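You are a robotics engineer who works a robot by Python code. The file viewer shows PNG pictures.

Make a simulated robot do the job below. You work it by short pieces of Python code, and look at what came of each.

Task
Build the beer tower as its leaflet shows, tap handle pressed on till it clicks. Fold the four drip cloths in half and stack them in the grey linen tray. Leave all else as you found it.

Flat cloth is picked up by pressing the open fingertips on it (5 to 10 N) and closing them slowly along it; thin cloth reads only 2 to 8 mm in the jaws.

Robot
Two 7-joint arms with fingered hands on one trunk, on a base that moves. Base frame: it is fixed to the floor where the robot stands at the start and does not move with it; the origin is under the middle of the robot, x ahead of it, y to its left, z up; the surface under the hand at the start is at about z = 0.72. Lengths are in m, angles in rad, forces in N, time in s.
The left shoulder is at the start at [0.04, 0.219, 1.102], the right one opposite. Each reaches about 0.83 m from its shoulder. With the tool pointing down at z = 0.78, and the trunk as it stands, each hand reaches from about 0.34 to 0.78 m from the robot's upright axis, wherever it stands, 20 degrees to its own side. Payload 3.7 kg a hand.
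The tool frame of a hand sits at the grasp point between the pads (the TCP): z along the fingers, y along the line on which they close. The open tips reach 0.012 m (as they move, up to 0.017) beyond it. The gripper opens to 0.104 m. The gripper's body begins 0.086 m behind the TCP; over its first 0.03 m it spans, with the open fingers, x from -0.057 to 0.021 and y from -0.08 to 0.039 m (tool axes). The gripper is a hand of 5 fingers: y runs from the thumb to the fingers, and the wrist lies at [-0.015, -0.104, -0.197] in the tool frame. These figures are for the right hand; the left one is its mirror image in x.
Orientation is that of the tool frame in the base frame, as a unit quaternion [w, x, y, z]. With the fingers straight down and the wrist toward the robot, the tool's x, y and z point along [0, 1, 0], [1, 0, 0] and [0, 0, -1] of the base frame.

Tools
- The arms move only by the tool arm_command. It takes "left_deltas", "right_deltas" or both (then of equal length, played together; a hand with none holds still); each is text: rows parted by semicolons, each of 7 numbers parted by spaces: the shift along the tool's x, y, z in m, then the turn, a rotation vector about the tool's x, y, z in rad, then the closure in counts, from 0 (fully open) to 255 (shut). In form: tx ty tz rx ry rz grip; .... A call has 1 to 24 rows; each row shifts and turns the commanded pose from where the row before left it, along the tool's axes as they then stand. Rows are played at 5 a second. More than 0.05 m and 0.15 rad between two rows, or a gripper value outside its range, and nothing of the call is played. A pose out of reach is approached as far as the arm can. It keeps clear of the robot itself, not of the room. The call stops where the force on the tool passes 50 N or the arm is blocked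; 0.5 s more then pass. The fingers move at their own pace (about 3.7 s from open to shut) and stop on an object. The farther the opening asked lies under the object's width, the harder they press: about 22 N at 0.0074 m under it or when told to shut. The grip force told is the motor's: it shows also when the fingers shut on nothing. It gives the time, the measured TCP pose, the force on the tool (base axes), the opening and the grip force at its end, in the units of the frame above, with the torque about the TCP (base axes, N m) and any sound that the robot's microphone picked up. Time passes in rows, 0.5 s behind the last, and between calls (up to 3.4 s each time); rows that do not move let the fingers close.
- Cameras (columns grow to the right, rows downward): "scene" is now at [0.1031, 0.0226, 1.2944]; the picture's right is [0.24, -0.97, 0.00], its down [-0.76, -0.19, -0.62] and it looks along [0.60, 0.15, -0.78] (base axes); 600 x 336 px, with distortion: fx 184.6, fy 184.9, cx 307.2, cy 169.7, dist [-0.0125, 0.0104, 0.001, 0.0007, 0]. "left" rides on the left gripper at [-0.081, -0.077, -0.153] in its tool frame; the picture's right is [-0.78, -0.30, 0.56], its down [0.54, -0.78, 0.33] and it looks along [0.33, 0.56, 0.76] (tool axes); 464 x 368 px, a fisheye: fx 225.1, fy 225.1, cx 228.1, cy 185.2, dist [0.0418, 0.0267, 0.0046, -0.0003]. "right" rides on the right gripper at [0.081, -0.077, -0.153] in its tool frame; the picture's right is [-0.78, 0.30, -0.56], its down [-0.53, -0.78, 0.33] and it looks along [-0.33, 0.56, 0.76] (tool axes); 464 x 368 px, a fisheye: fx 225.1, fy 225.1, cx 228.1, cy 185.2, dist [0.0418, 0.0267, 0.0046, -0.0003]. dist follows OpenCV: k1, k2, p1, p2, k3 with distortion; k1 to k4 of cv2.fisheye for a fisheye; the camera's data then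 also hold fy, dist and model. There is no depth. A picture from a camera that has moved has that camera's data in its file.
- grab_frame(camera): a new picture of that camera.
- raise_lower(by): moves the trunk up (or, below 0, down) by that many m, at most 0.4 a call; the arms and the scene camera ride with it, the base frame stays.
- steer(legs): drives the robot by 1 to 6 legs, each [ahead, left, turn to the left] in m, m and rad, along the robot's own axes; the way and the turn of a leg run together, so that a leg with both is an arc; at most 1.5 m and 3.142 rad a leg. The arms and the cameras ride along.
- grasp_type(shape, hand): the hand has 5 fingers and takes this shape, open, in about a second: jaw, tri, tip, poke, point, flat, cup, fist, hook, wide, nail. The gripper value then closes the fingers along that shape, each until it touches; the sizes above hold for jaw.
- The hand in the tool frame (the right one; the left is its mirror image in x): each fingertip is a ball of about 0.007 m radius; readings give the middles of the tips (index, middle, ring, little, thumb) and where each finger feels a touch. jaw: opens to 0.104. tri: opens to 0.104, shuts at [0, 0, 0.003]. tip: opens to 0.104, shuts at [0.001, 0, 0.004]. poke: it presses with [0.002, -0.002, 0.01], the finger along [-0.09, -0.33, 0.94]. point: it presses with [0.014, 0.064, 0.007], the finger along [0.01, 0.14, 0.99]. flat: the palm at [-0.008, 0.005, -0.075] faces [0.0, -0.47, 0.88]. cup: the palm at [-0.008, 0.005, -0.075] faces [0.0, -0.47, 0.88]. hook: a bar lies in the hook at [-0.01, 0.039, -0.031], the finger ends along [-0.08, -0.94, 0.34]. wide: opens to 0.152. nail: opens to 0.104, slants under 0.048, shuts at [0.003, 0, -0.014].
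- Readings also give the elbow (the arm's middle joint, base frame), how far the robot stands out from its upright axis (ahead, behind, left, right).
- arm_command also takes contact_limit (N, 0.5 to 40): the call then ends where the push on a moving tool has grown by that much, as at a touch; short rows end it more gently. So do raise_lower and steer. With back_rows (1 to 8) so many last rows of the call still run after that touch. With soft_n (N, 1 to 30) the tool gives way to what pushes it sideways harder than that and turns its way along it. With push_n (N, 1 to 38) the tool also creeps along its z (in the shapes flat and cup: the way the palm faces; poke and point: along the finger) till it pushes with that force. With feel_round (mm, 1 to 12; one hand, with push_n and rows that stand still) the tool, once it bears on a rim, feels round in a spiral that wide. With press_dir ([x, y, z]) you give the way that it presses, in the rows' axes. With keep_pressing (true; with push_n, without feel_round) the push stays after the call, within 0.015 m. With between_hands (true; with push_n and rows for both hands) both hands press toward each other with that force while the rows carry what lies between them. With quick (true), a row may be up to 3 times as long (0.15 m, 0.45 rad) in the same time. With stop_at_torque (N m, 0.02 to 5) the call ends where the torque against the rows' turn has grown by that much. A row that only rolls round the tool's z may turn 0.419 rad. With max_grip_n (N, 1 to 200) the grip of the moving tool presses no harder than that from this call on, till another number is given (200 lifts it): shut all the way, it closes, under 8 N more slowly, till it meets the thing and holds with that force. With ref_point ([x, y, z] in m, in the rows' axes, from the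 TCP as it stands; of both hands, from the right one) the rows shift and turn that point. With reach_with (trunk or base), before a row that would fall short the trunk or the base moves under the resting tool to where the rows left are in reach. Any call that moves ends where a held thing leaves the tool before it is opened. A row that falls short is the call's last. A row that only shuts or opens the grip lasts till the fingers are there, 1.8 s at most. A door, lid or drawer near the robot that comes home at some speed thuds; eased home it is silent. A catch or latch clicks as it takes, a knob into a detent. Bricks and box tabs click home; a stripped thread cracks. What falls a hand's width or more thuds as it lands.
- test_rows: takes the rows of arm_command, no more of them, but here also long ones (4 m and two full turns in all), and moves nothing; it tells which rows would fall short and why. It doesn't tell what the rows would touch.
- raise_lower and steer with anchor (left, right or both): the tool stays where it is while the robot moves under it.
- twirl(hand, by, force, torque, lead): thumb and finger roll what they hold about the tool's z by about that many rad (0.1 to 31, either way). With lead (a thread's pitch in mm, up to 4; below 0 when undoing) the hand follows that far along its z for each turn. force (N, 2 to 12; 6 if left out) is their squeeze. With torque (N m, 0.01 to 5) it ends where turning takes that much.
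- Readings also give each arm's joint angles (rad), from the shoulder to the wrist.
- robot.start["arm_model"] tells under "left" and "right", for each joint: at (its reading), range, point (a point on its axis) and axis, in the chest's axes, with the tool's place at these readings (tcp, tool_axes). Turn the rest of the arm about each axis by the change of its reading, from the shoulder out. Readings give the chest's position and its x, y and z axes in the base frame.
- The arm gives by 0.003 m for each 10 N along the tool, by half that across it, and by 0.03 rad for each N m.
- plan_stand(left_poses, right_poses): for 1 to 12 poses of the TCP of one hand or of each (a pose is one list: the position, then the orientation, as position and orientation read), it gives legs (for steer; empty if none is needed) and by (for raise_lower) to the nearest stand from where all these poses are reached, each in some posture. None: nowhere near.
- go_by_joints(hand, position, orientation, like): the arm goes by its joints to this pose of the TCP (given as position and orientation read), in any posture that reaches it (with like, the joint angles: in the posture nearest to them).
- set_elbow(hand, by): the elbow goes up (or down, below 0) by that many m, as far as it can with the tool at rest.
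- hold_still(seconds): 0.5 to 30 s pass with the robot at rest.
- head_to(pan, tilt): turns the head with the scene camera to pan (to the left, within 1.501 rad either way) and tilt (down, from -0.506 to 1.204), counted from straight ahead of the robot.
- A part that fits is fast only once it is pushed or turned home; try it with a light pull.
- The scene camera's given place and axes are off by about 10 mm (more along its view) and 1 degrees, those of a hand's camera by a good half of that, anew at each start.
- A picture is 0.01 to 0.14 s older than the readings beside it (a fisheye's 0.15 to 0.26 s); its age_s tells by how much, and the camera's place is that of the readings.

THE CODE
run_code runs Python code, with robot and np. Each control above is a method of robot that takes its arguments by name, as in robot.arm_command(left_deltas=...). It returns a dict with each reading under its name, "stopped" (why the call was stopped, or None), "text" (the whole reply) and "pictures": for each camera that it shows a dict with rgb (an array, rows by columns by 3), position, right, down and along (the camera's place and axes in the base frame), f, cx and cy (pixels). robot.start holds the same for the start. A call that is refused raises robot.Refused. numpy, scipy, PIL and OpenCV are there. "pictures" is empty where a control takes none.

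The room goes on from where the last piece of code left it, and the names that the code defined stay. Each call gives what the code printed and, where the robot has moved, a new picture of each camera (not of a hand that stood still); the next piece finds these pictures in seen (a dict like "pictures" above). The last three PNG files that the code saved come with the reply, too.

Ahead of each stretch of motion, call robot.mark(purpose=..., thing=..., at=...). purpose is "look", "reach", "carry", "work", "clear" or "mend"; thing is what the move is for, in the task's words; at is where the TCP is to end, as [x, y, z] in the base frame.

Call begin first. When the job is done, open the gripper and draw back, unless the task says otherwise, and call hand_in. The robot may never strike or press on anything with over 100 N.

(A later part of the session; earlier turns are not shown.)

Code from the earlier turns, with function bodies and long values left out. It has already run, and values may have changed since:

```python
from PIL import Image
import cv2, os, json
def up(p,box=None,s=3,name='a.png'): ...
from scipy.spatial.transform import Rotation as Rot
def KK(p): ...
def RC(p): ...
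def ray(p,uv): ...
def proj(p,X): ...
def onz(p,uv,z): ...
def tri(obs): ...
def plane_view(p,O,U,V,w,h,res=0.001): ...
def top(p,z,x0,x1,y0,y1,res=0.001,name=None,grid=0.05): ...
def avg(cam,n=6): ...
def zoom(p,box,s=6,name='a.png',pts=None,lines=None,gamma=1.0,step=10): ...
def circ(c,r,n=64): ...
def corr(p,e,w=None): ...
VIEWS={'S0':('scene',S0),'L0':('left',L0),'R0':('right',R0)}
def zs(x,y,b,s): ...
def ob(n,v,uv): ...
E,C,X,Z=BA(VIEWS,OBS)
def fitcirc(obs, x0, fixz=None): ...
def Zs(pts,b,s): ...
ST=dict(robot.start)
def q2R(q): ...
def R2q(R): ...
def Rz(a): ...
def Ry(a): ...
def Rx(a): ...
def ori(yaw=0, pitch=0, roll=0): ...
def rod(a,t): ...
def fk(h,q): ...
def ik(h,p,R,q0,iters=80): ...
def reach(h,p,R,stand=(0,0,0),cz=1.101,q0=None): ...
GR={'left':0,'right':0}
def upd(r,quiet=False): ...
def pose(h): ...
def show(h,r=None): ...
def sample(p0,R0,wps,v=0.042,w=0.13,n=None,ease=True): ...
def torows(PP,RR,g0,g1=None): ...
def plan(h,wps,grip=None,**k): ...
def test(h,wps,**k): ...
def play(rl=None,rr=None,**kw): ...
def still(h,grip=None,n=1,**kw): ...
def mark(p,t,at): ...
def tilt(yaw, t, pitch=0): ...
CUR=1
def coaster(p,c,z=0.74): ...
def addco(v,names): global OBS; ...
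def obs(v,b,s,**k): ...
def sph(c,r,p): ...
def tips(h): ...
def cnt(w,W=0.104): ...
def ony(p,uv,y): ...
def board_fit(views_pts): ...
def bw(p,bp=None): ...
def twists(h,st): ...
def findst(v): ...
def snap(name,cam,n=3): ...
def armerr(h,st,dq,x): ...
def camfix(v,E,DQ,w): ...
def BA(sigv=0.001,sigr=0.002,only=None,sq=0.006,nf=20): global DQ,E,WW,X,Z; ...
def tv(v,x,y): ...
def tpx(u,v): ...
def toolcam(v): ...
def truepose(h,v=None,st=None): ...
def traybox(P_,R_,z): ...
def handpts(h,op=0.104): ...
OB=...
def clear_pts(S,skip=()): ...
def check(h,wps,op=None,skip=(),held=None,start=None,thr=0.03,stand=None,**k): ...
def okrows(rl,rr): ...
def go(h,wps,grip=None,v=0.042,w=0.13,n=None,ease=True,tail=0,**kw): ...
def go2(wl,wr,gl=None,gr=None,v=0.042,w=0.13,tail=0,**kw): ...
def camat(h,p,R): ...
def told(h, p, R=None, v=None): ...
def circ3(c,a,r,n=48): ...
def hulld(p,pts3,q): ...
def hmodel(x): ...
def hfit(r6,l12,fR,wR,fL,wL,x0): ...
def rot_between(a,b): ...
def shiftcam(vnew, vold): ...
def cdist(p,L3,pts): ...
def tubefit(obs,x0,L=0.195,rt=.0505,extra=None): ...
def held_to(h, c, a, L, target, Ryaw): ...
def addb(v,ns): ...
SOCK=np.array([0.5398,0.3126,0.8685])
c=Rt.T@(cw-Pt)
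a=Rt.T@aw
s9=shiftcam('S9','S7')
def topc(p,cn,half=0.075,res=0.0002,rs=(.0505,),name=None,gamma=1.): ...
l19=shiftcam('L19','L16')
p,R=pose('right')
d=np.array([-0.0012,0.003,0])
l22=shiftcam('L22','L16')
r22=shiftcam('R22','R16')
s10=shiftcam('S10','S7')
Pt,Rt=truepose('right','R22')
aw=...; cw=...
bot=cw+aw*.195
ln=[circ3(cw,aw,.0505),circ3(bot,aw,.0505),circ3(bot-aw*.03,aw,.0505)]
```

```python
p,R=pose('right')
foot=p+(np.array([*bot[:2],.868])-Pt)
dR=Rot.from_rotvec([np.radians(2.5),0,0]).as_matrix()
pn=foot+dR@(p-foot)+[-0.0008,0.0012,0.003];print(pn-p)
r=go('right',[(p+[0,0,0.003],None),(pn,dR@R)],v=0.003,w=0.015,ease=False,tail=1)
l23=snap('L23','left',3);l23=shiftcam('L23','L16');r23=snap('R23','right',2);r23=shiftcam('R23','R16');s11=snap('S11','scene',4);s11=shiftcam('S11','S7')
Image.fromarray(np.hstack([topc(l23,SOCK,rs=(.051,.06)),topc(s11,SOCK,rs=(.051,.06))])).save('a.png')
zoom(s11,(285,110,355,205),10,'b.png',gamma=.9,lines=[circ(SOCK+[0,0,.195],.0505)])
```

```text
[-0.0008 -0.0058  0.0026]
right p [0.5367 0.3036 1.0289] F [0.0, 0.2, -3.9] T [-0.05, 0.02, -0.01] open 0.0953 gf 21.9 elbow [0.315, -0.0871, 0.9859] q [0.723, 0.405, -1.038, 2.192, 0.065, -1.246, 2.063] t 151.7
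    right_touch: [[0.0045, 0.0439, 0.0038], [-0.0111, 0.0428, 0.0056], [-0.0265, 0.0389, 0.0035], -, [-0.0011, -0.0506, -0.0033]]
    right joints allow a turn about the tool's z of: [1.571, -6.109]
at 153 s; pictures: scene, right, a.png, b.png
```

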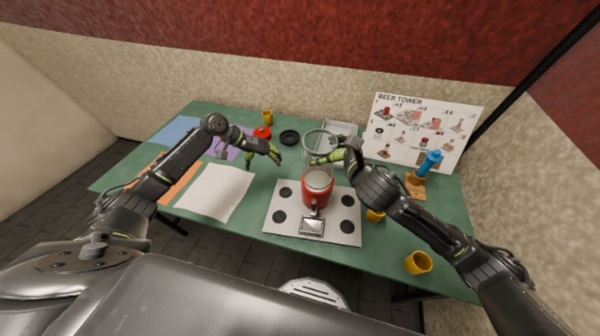

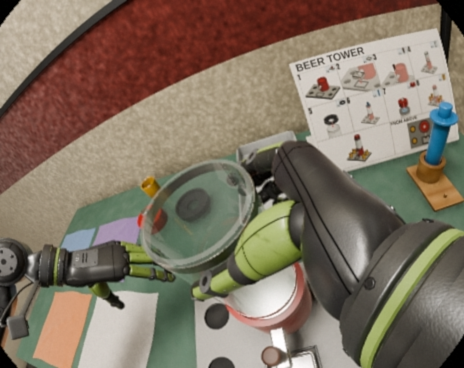

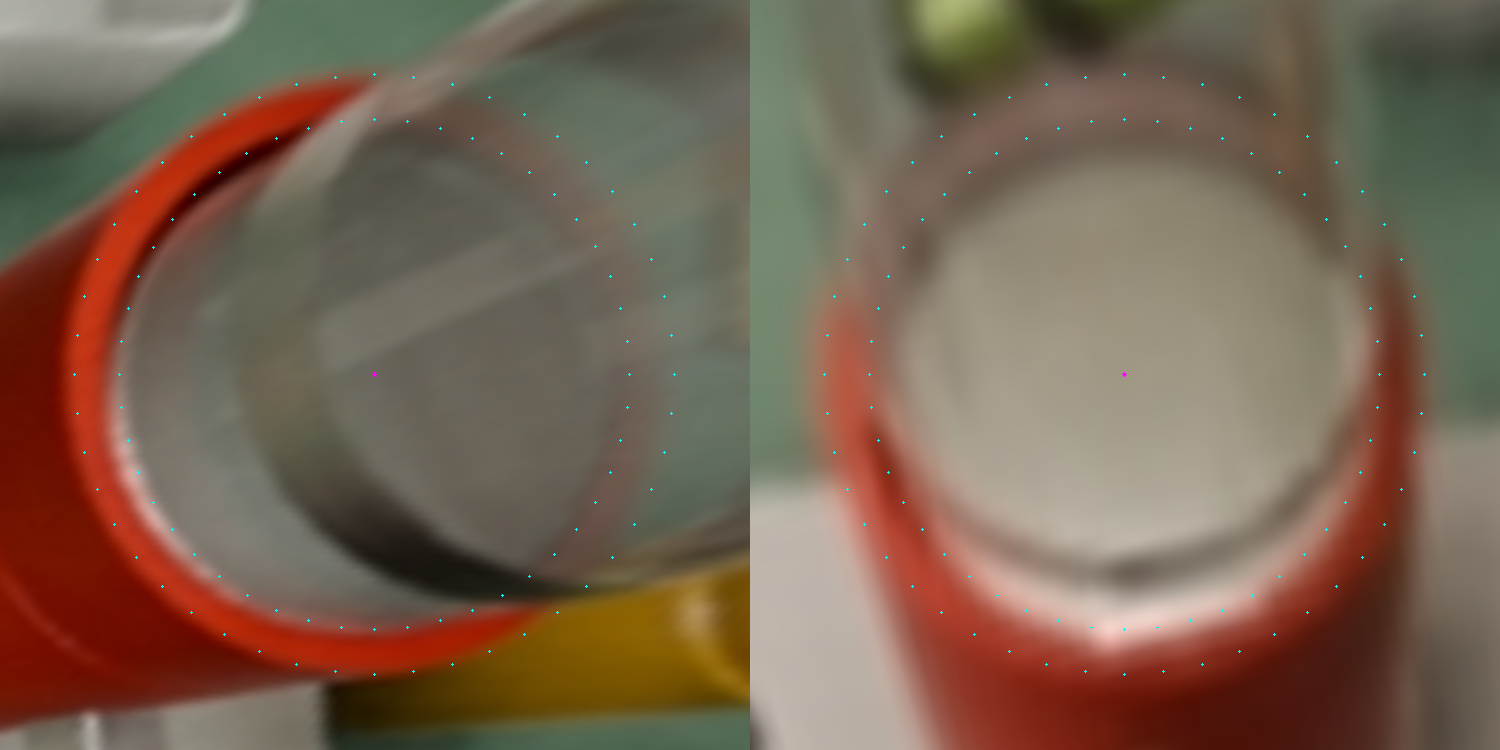

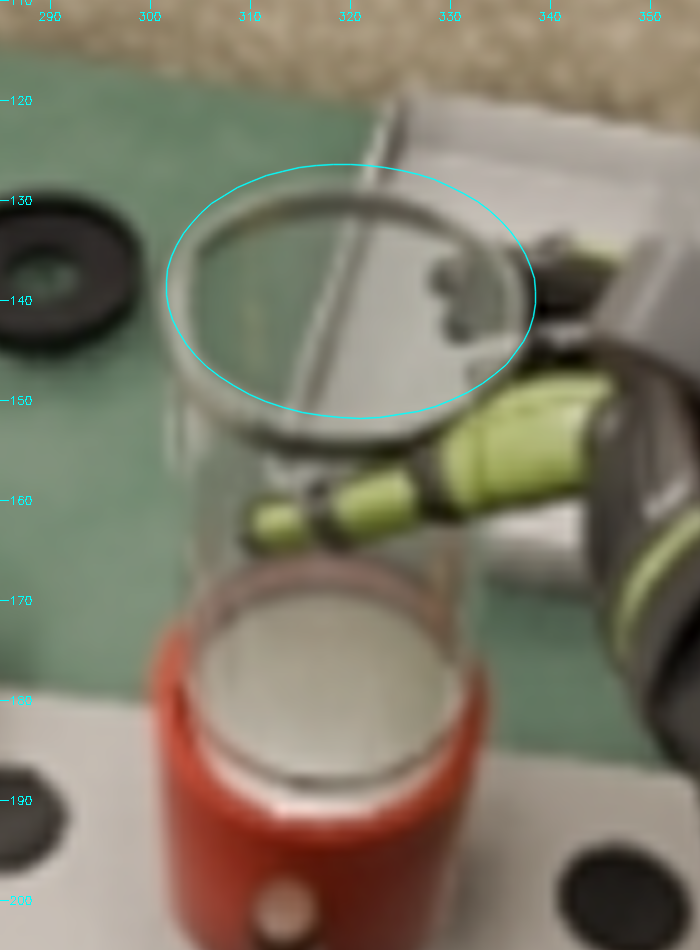

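```python
def vplane(p,cn,w=0.08,z0=-0.04,z1=0.08,res=0.0002):
    d=cn-p['position'];d[2]=0;d/=np.linalg.norm(d);U=np.array([d[1],-d[0],0])
    return plane_view(p,cn-U*w+[0,0,z1],U,[0,0,-1],2*w,z1-z0,res).astype(float),U
bgL=dict(l23,rgb=VIEWS['L11'][1]['rgb'])
ims=[]
for p_ in(l19,l23):
    A,U=vplane(p_,SOCK);Bg,_=vplane(bgL,SOCK)
    A2=A*(Bg[500:,100:700].mean()/A[500:,100:700].mean());D=np.clip(np.abs(A2-Bg).max(2)*5,0,255).astype(np.uint8);D=np.dstack([D]*3)
    for im in(A,D):
        im=im.astype(np.uint8).copy()
        for u in(-.06,-.05,0,.05,.06):
            for v in range(0,600,20): cv2.circle(im,(int(400+u/.0002),v),1,(0,255,255),-1)
        ims.append(im)
print(U)
Image.fromarray(np.vstack([np.hstack(ims[:2]),np.hstack(ims[2:])])).save('a.png')
ims=[]
for p_ in(s9,s11,C['S4']):
    A,U=vplane(p_,SOCK,z0=-.09,z1=.12);im=A.astype(np.uint8).copy()
    for u in(-.06,-.05,0,.05,.06):
        for v in range(0,1050,20): cv2.circle(im,(int(400+u/.0002),v),1,(0,255,255),-1)
    ims.append(im[:,40:760])
Image.fromarray(np.hstack(ims)).resize((1620,788)).save('b.png')
```

```text
[-0.9293 -0.3694  0.    ]
at 153 s; pictures: a.png, b.png
```

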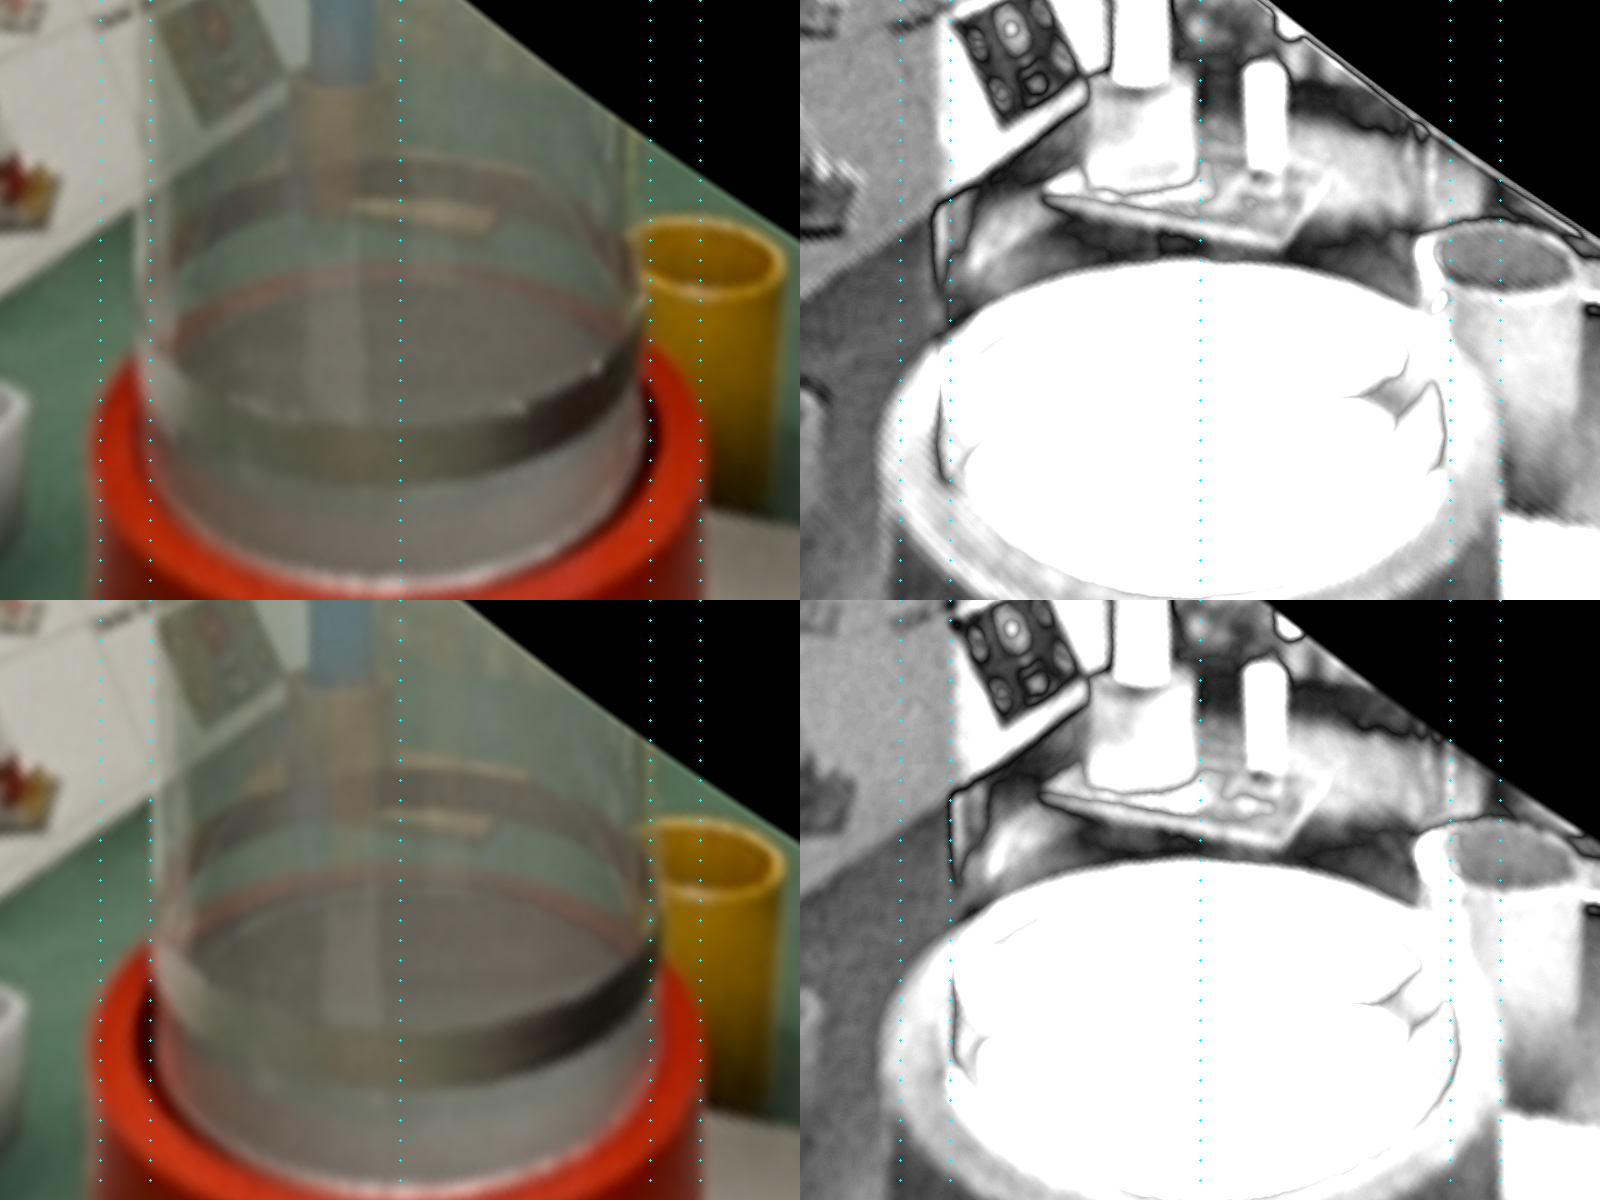

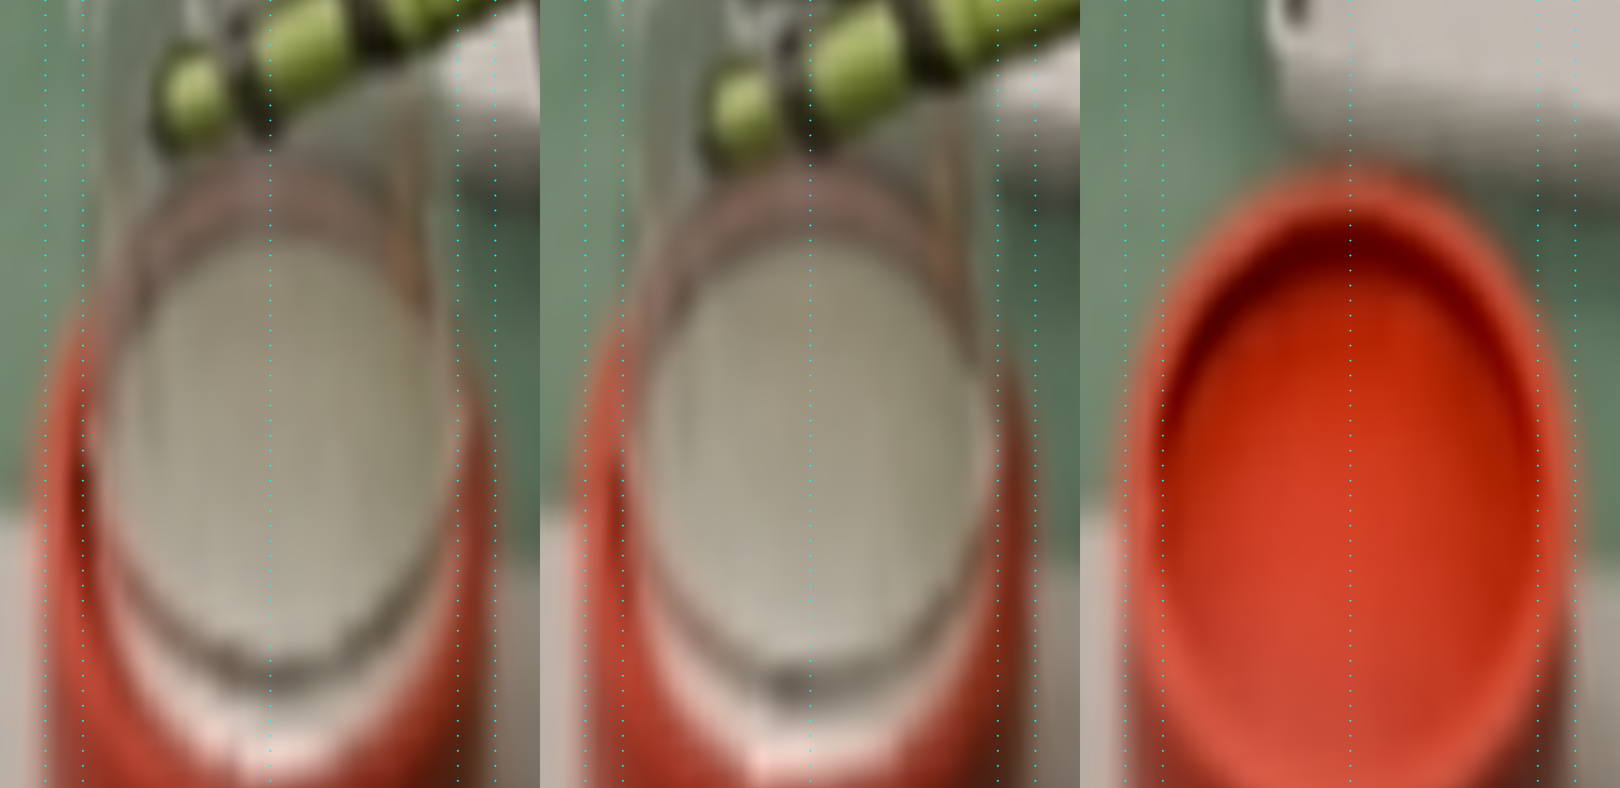

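```python
p,R=pose('right')
d=np.array([0.0018,0.0010,0])
r=go('right',[(p+d+[0,0,0.0003],None),(p+d+[0,0,-0.026],None)],v=0.002,contact_limit=5,ease=False)
print(pose('right')[0]-p)
l24=snap('L24','left',3);l24=shiftcam('L24','L16');s12=snap('S12','scene',3);s12=shiftcam('S12','S7')
def vshow(p_,cn,name=None,us=(-.06,-.05,0,.05,.06),**k):
    A,U=vplane(p_,cn,**k);im=A.astype(np.uint8).copy();w=k.get('w',.08);res=k.get('res',.0002)
    for u in us:
        for v in range(0,im.shape[0],20): cv2.circle(im,(int((w+u)/res),v),1,(0,255,255),-1)
    v0=int(k.get('z1',.08)/res)
    for u in range(0,im.shape[1],20): cv2.circle(im,(u,v0),1,(255,0,255),-1)
    if name: Image.fromarray(im).save(name)
    return im
Image.fromarray(np.hstack([vshow(l24,SOCK,z0=-.09),vshow(s12,SOCK,z0=-.09)])).save('a.png')
```

```text
STOPPED: stopped in row 14 (right hand): the force on the tool changed by as much as was asked; the commanded pose now lies on the row's line, as far along as the tool got
right p [0.5385 0.3047 1.0161] F [-0.3, -0.7, -1.5] T [-0.07, -0.02, -0.01] open 0.0948 gf 22.2 elbow [0.309, -0.087, 0.98] q [0.691, 0.407, -1.044, 2.168, 0.035, -1.208, 2.061] t 158.2
    right_touch: [[0.0059, 0.0456, 0.0033], [-0.0105, 0.0425, 0.0062], [-0.0267, 0.039, 0.0035], -, [0.0011, -0.0508, -0.0039]]
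    right joints allow a turn about the tool's z of: [1.571, -5.934]
    stopped in row 14 (right hand): the force on the tool changed by as much as was asked; the commanded pose now lies on the row's line, as far along as the tool got
[ 0.0018  0.0011 -0.0128]
at 159 s; pictures: scene, right, a.png
```

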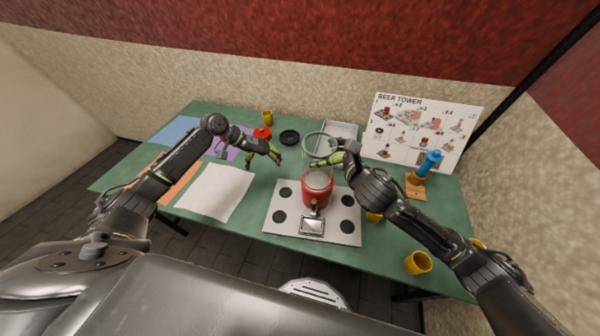

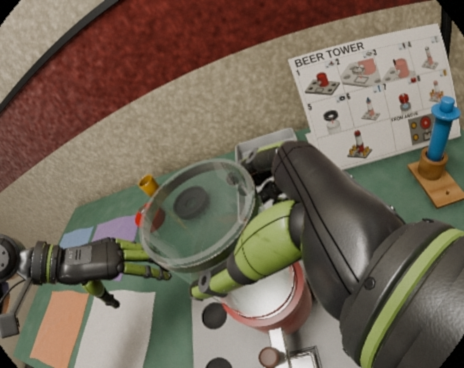

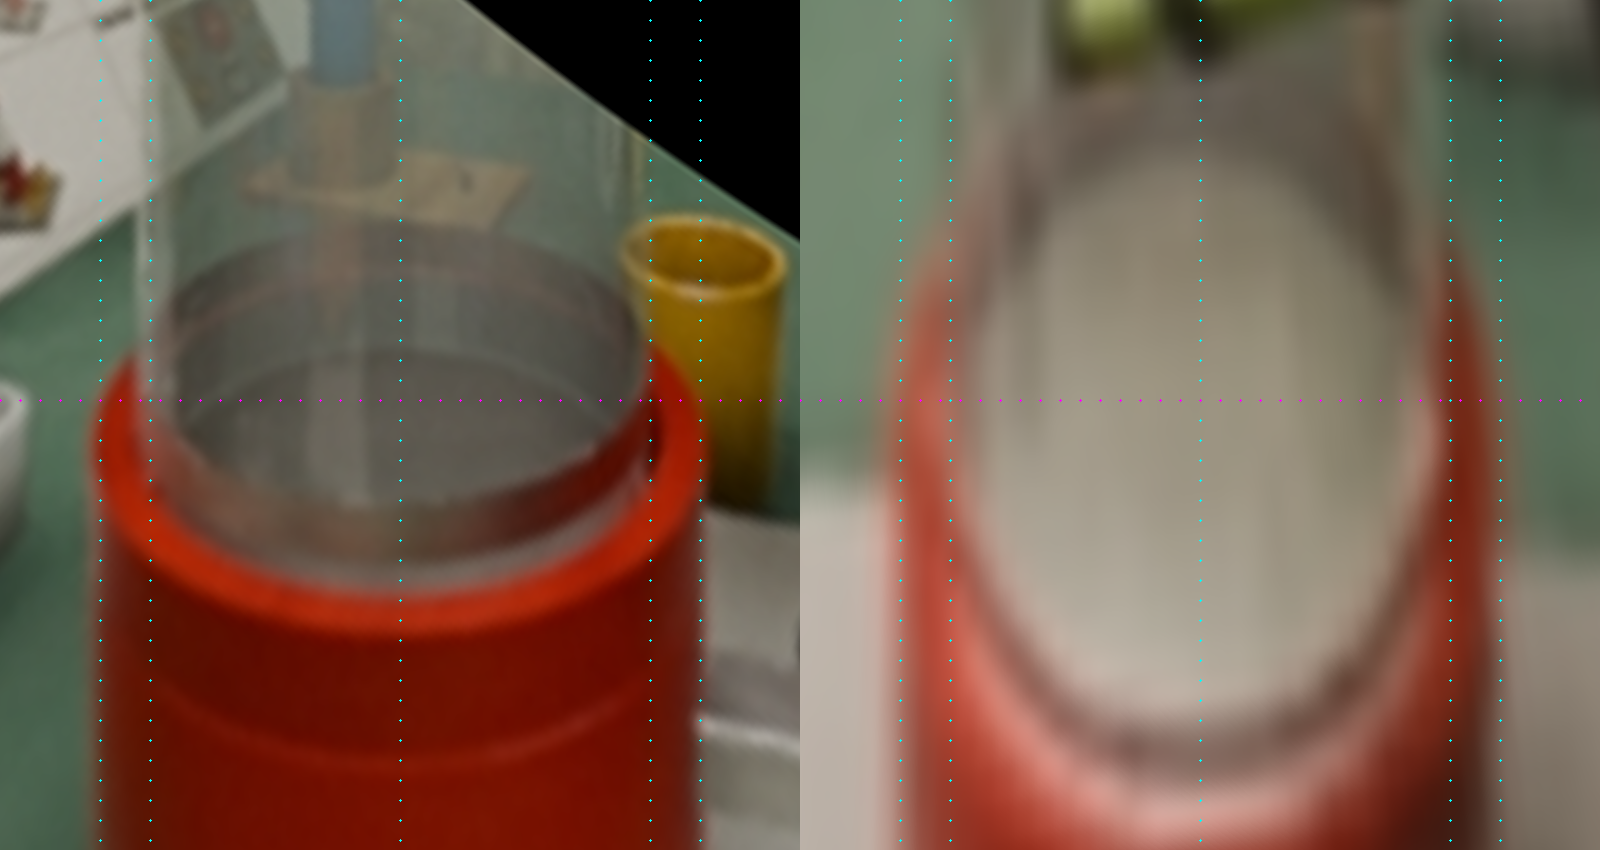

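```python
p,R=pose('right')
d=np.array([-0.0006,-0.0006,0])
r=go('right',[(p+d+[0,0,-0.001],None),(p+d+[0,0,-0.014],None)],v=0.002,contact_limit=9,ease=False)
print(pose('right')[0]-p)
l25=snap('L25','left',3);l25=shiftcam('L25','L16')
Image.fromarray(np.hstack([vshow(l25,SOCK,z0=-.09),vshow(dict(l25,rgb=VIEWS['L11'][1]['rgb']),SOCK,z0=-.09)])).save('a.png')
```

```text
STOPPED: stopped in row 6 (right hand): the force on the tool changed by as much as was asked; the commanded pose now lies on the row's line, as far along as the tool got
right p [0.5381 0.304  1.0158] F [0.5, 0.9, 0.7] T [-0.01, 0.0, -0.02] open 0.0945 gf 21.5 elbow [0.3071, -0.0878, 0.979] q [0.686, 0.407, -1.038, 2.171, 0.033, -1.204, 2.058] t 162.8
    right_touch: [[0.0058, 0.0448, 0.0032], [-0.0103, 0.0434, 0.0062], [-0.0253, 0.0394, 0.0029], -, [0.0012, -0.0513, -0.0045]]
    right joints allow a turn about the tool's z of: [1.571, -5.934]
    stopped in row 6 (right hand): the force on the tool changed by as much as was asked; the commanded pose now lies on the row's line, as far along as the tool got
[-0.0004 -0.0007 -0.0003]
at 163 s; pictures: scene, a.png
```

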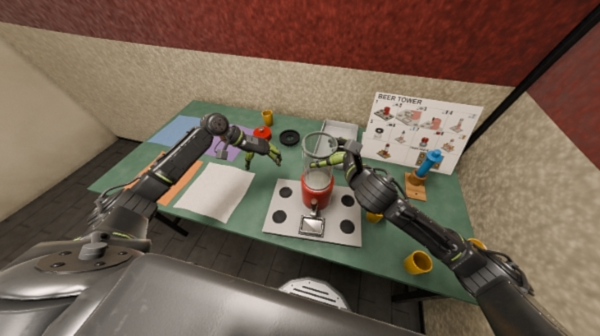

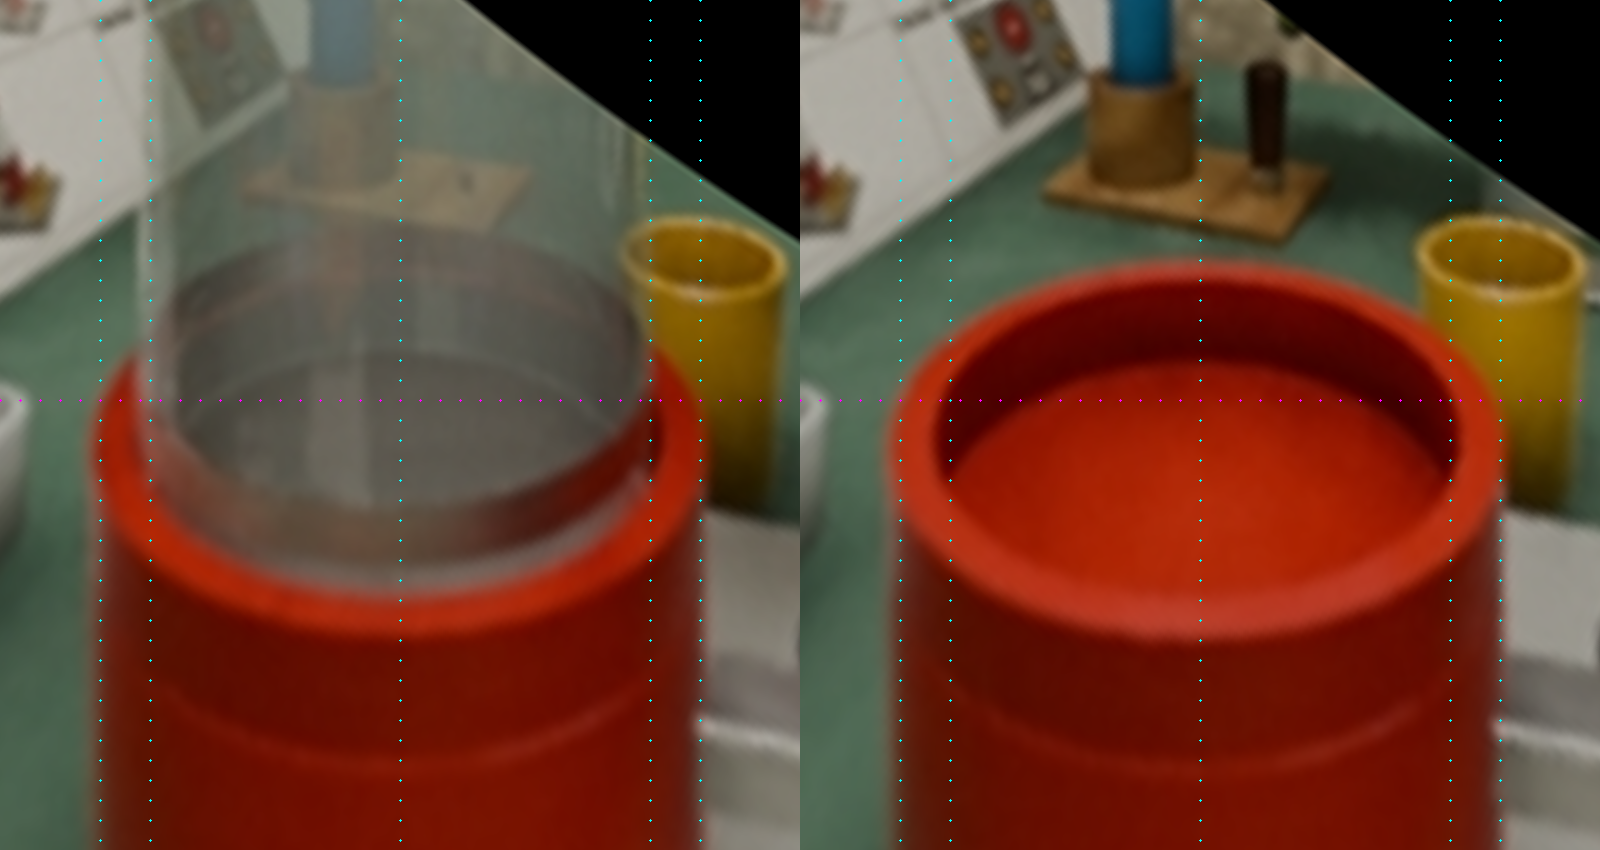

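```python
OB['tube']=(SOCK[0],SOCK[1],.051,.85,1.046)
p,R=pose('right');hd=R[:,2]*[1,1,0];hd/=np.linalg.norm(hd)
mark('clear','clear tube',(0.55,0.08,1.08))
r=still('right',cnt(0.13,.152),2)
wp=[(p-0.03*hd+[0,0,0.025],None),(p-0.07*hd+[0.01,0,0.055],tilt(-20,42)),((0.55,0.10,1.09),tilt(-10,15))]
check('right',wp,op=.13,thr=.04)
r=go('right',wp,v=.03,w=.12)
l26=snap('L26','left',3);l26=shiftcam('L26','L16');s13=snap('S13','scene',3);r24=snap('R24','right',3)
Image.fromarray(np.hstack([vshow(l26,SOCK,z0=-.09),vshow(s13,SOCK,z0=-.09,z1=.27,res=.00042)[:850]])).save('a.png')
```

```text
right p [0.538  0.3043 1.0159] F [0.0, 0.0, 0.2] T [-0.01, 0.01, -0.01] open 0.1305 gf 0.1 elbow [0.307, -0.0872, 0.979] q [0.686, 0.405, -1.038, 2.169, 0.035, -1.206, 2.058] t 165.3
    left_mean force: [0.27, -0.82, 0.31]
    right_mean force: [-0.18, 0.1, -0.11]
    right joints allow a turn about the tool's z of: [1.571, -5.934]
right n 14 ik err 0.0 q [ 1.64  0.89 -1.38  2.12  1.12 -1.42  1.5 ] elbow [ 0.326 -0.213  1.221] {'hand-tube': (0.01, 0)}
right p [0.5505 0.1003 1.0885] F [1.6, -0.1, -1.4] T [0.05, 0.1, 0.1] open 0.1305 gf 0.1 elbow [0.3422, -0.1808, 1.1251] q [1.19, 0.742, -0.834, 2.124, 0.946, -1.731, 1.314] t 168.8
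    right joints allow a turn about the tool's z of: [2.269, -4.014]
at 170 s; pictures: scene, right, a.png
```

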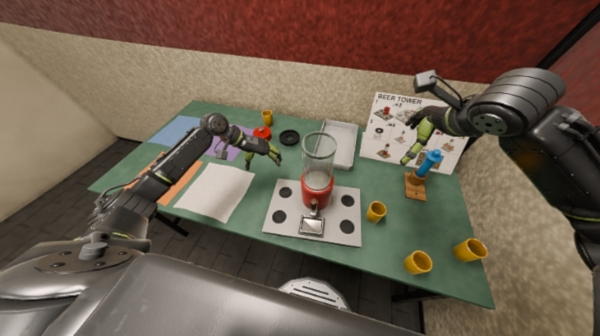

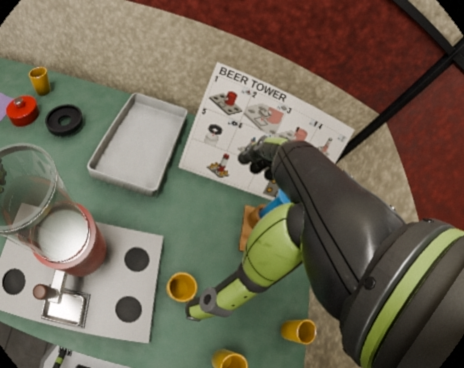

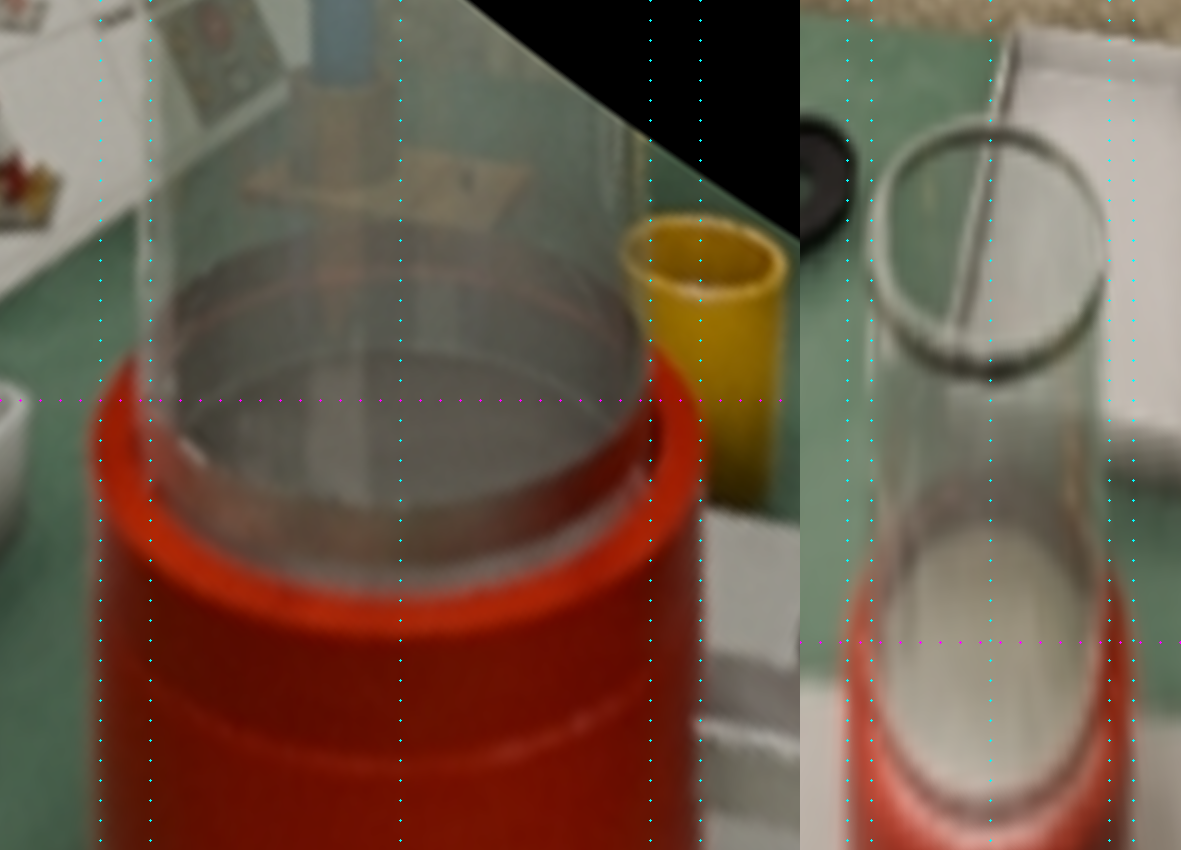

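```python
l2=C['L2'];l3=C['L3']
CO=np.array([.860,.531,.749])
zoom(l3,(170,75,245,175),9,'a.png',gamma=.5)
zoom(C['L11'],(105,280,175,350),12,'b.png',gamma=.8)
zoom(r24,(0,125,110,290),7,'c.png',lines=[circ([*SOCK[:2],1.045],.0505)])
for st in[(0.2,0.28,0),(0.23,0.30,0),(0.25,0.33,0)]:
  for cz in(1.2,1.23):
    print(st,cz)
    for n,h,p,R,q0 in [('collar','left',(.86,.531,.742),ori(0),None),('collar put','left',(.54,.3125,1.08),ori(-70),None),('lid','left',(.845,.679,.77),ori(0),None),('cupD','left',(.965,.688,.78),ori(0,20),None),('core','right',(.735,-.095,.905),ori(-10),None),('core put','right',(.54,.3125,1.26),ori(60),None)]:
        print('  ',n,*reach(h,p,R,st,cz,ST[h+'_joint angles']))
```

```text
(0.2, 0.28, 0) 1.2
   collar [ 0.79  0.29 -0.57  0.77  0.46 -0.79  0.21] 0.0 [0.47  0.579 0.998]
   collar put [ 1.18  0.56 -0.82  2.25  1.42 -1.57  0.29] 0.0 [0.499 0.655 1.108]
   lid [ 0.82  0.52 -0.49  0.7   0.81 -0.79 -0.17] 0.0 [0.456 0.647 1.023]
   cupD [ 1.    0.38 -0.69  0.25  1.59 -0.27 -0.86] 0.0469 [0.5   0.603 1.053]
   core [ 0.83  1.1  -0.91  1.72  0.82 -1.1   0.78] 0.0 [ 0.364 -0.216  1.102]
   core put [ 1.85  0.33 -0.97  1.86  1.69 -1.6   0.59] 0.0 [ 0.529 -0.029  1.296]
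(0.2, 0.28, 0) 1.23
   collar [ 0.81  0.24 -0.56  0.6   0.48 -0.67  0.15] 0.0 [0.477 0.562 1.03 ]
   collar put [ 1.07  0.57 -0.83  2.27  1.33 -1.55  0.25] 0.0 [0.487 0.656 1.112]
   lid [ 0.85  0.46 -0.48  0.53  0.85 -0.69 -0.28] 0.0 [0.467 0.63  1.054]
   cupD [ 1.05  0.29 -0.41  0.05  1.72 -0.27 -1.32] 0.0581 [0.515 0.579 1.095]
   core [ 0.78  1.08 -0.93  1.68  0.77 -1.04  0.8 ] 0.0 [ 0.363 -0.213  1.122]
   core put [ 1.78  0.35 -0.98  1.94  1.63 -1.58  0.62] 0.0 [ 0.534 -0.034  1.304]
(0.23, 0.3, 0) 1.2
   collar [ 0.67  0.33 -0.56  1.01  0.38 -0.89  0.33] 0.0 [0.471 0.61  0.973]
   collar put [ 1.21  0.5  -0.87  2.33  1.39 -1.58  0.43] 0.0 [0.54  0.658 1.112]
   lid [ 0.66  0.59 -0.48  1.    0.72 -0.86  0.03] 0.0 [0.449 0.686 1.001]
   cupD [ 1.02  0.31 -0.13  0.15  1.18 -0.32 -1.03] 0.0118 [0.538 0.611 1.06 ]
   core [ 0.75  1.22 -0.88  1.8   0.85 -1.05  0.8 ] 0.0 [ 0.363 -0.213  1.118]
   core put [ 1.87  0.39 -0.93  1.97  1.75 -1.61  0.67] 0.0 [ 0.552 -0.028  1.3  ]
(0.23, 0.3, 0) 1.23
   collar [ 0.67  0.28 -0.54  0.89  0.36 -0.79  0.3 ] 0.0 [0.473 0.597 1.   ]
   collar put [ 1.1   0.51 -0.88  2.35  1.29 -1.57  0.39] 0.0 [0.528 0.66  1.114]
   lid [ 0.66  0.54 -0.47  0.89  0.73 -0.78 -0.03] 0.0 [0.453 0.674 1.024]
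   cupD [ 0.98  0.3  -0.2   0.13  1.39 -0.28 -1.17] 0.0249 [0.533 0.608 1.079]
   core [ 0.71  1.2  -0.91  1.77  0.8  -0.98  0.82] 0.0 [ 0.364 -0.21   1.138]
   core put [ 1.8   0.41 -0.95  2.05  1.7  -1.59  0.69] 0.0 [ 0.557 -0.032  1.309]
(0.25, 0.33, 0) 1.2
   collar [ 0.6   0.31 -0.56  1.14  0.29 -0.96  0.42] 0.0 [0.476 0.635 0.959]
   collar put [ 1.25  0.4  -0.94  2.34  1.33 -1.6   0.55] 0.0 [0.576 0.656 1.119]
   lid [ 0.57  0.6  -0.47  1.18  0.63 -0.92  0.17] 0.0 [0.449 0.72  0.987]
   cupD [ 0.83  0.37 -0.37  0.55  0.85 -0.37 -0.38] 0.0 [0.522 0.655 1.013]
   core [ 0.68  1.33 -0.85  1.82  0.91 -0.96  0.76] 0.0 [ 0.357 -0.195  1.137]
   core put [ 1.87  0.48 -0.89  2.06  1.83 -1.62  0.69] 0.0 [ 0.56  -0.025  1.298]
(0.25, 0.33, 0) 1.23
   collar [ 0.59  0.27 -0.55  1.04  0.27 -0.86  0.4 ] 0.0 [0.476 0.623 0.985]
   collar put [ 1.14  0.41 -0.96  2.37  1.23 -1.59  0.51] 0.0 [0.565 0.658 1.118]
   lid [ 0.56  0.56 -0.47  1.09  0.62 -0.84  0.12] 0.0 [0.45  0.708 1.009]
   cupD [ 0.97  0.27 -0.17  0.13  1.34 -0.27 -1.15] 0.0011 [0.554 0.628 1.074]
   core [ 0.64  1.3  -0.89  1.78  0.86 -0.89  0.79] 0.0 [ 0.359 -0.192  1.157]
   core put [ 1.8   0.5  -0.9   2.14  1.77 -1.6   0.72] 0.0 [ 0.565 -0.03   1.308]
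at 170 s; pictures: a.png, b.png, c.png
```

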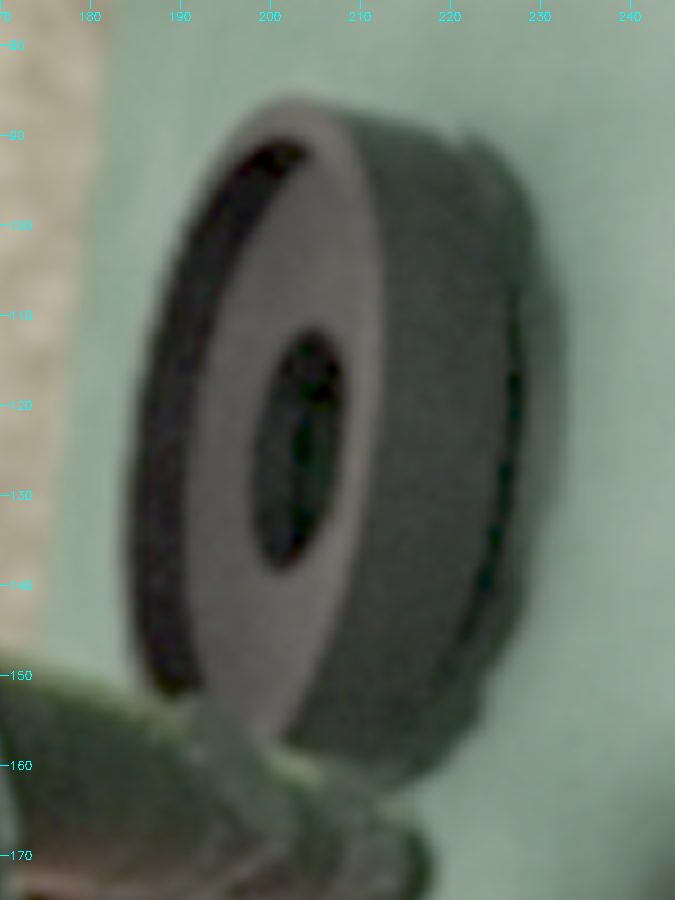

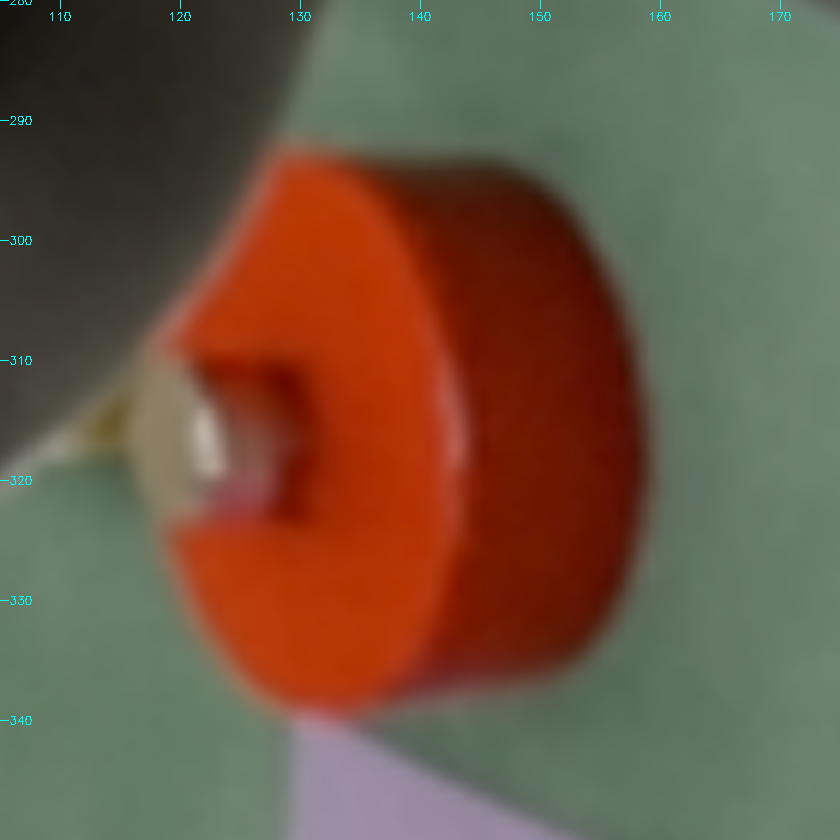

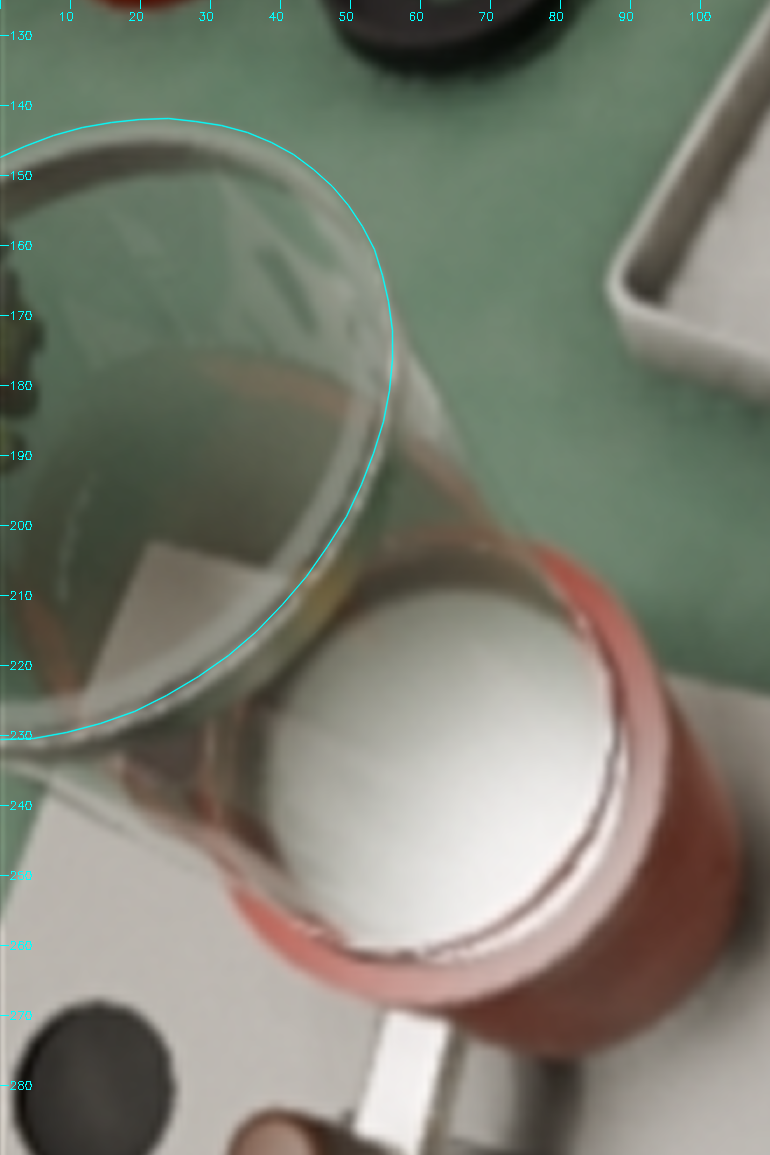

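```python
def steer(dx,dy,dth=0.,**k):
    global CUR
    x,y,th=ST['robot x, y, heading'];v=Rz(-np.degrees(th))@[dx,dy,0]
    r=upd(robot.steer(legs=[[float(v[0]),float(v[1]),float(dth)]],**k));CUR+=1
    print('robot',ST['robot x, y, heading'],'t',ST['time_s'],[l for l in r['text'].split('\n') if l.split(':')[0] not in robot.start]);return r
mark('reach','black collar',(0.86,0.531,0.743))
t0=ST['time_s'];r=steer(0.14,0.05)
r=upd(robot.grasp_type(shape='wide',hand='left'));GR['left']=0;show('left',r)
s14=snap('S14','scene');l27=snap('L27','left');r25=snap('R25','right')
XP=np.array([X[n] for n in X if not(n.startswith('B_') and not n.startswith('B_2')) and not n.startswith('F_') and n[0]!='d'])
zoom(s14,(200,100,480,300),5,'a.png',pts=proj(s14,XP));zoom(l27,(60,0,464,368),3.2,'b.png',pts=proj(l27,XP));zoom(r25,(0,40,330,368),3.5,'c.png',pts=proj(r25,XP))
```

```text
robot [0.2099, 0.2903, 0.002] t 172.5 []
left p [0.6886 0.5705 0.87  ] F [0.3, -0.7, 0.4] T [0.11, 0.03, -0.01] open 0.1497 gf 0.1 elbow [0.3741, 0.744, 1.0291] q [0.541, 0.859, -0.466, 1.585, 1.438, -1.302, -0.84] t 173.5
at 174 s; pictures: scene, right, left, a.png, b.png, c.png
```

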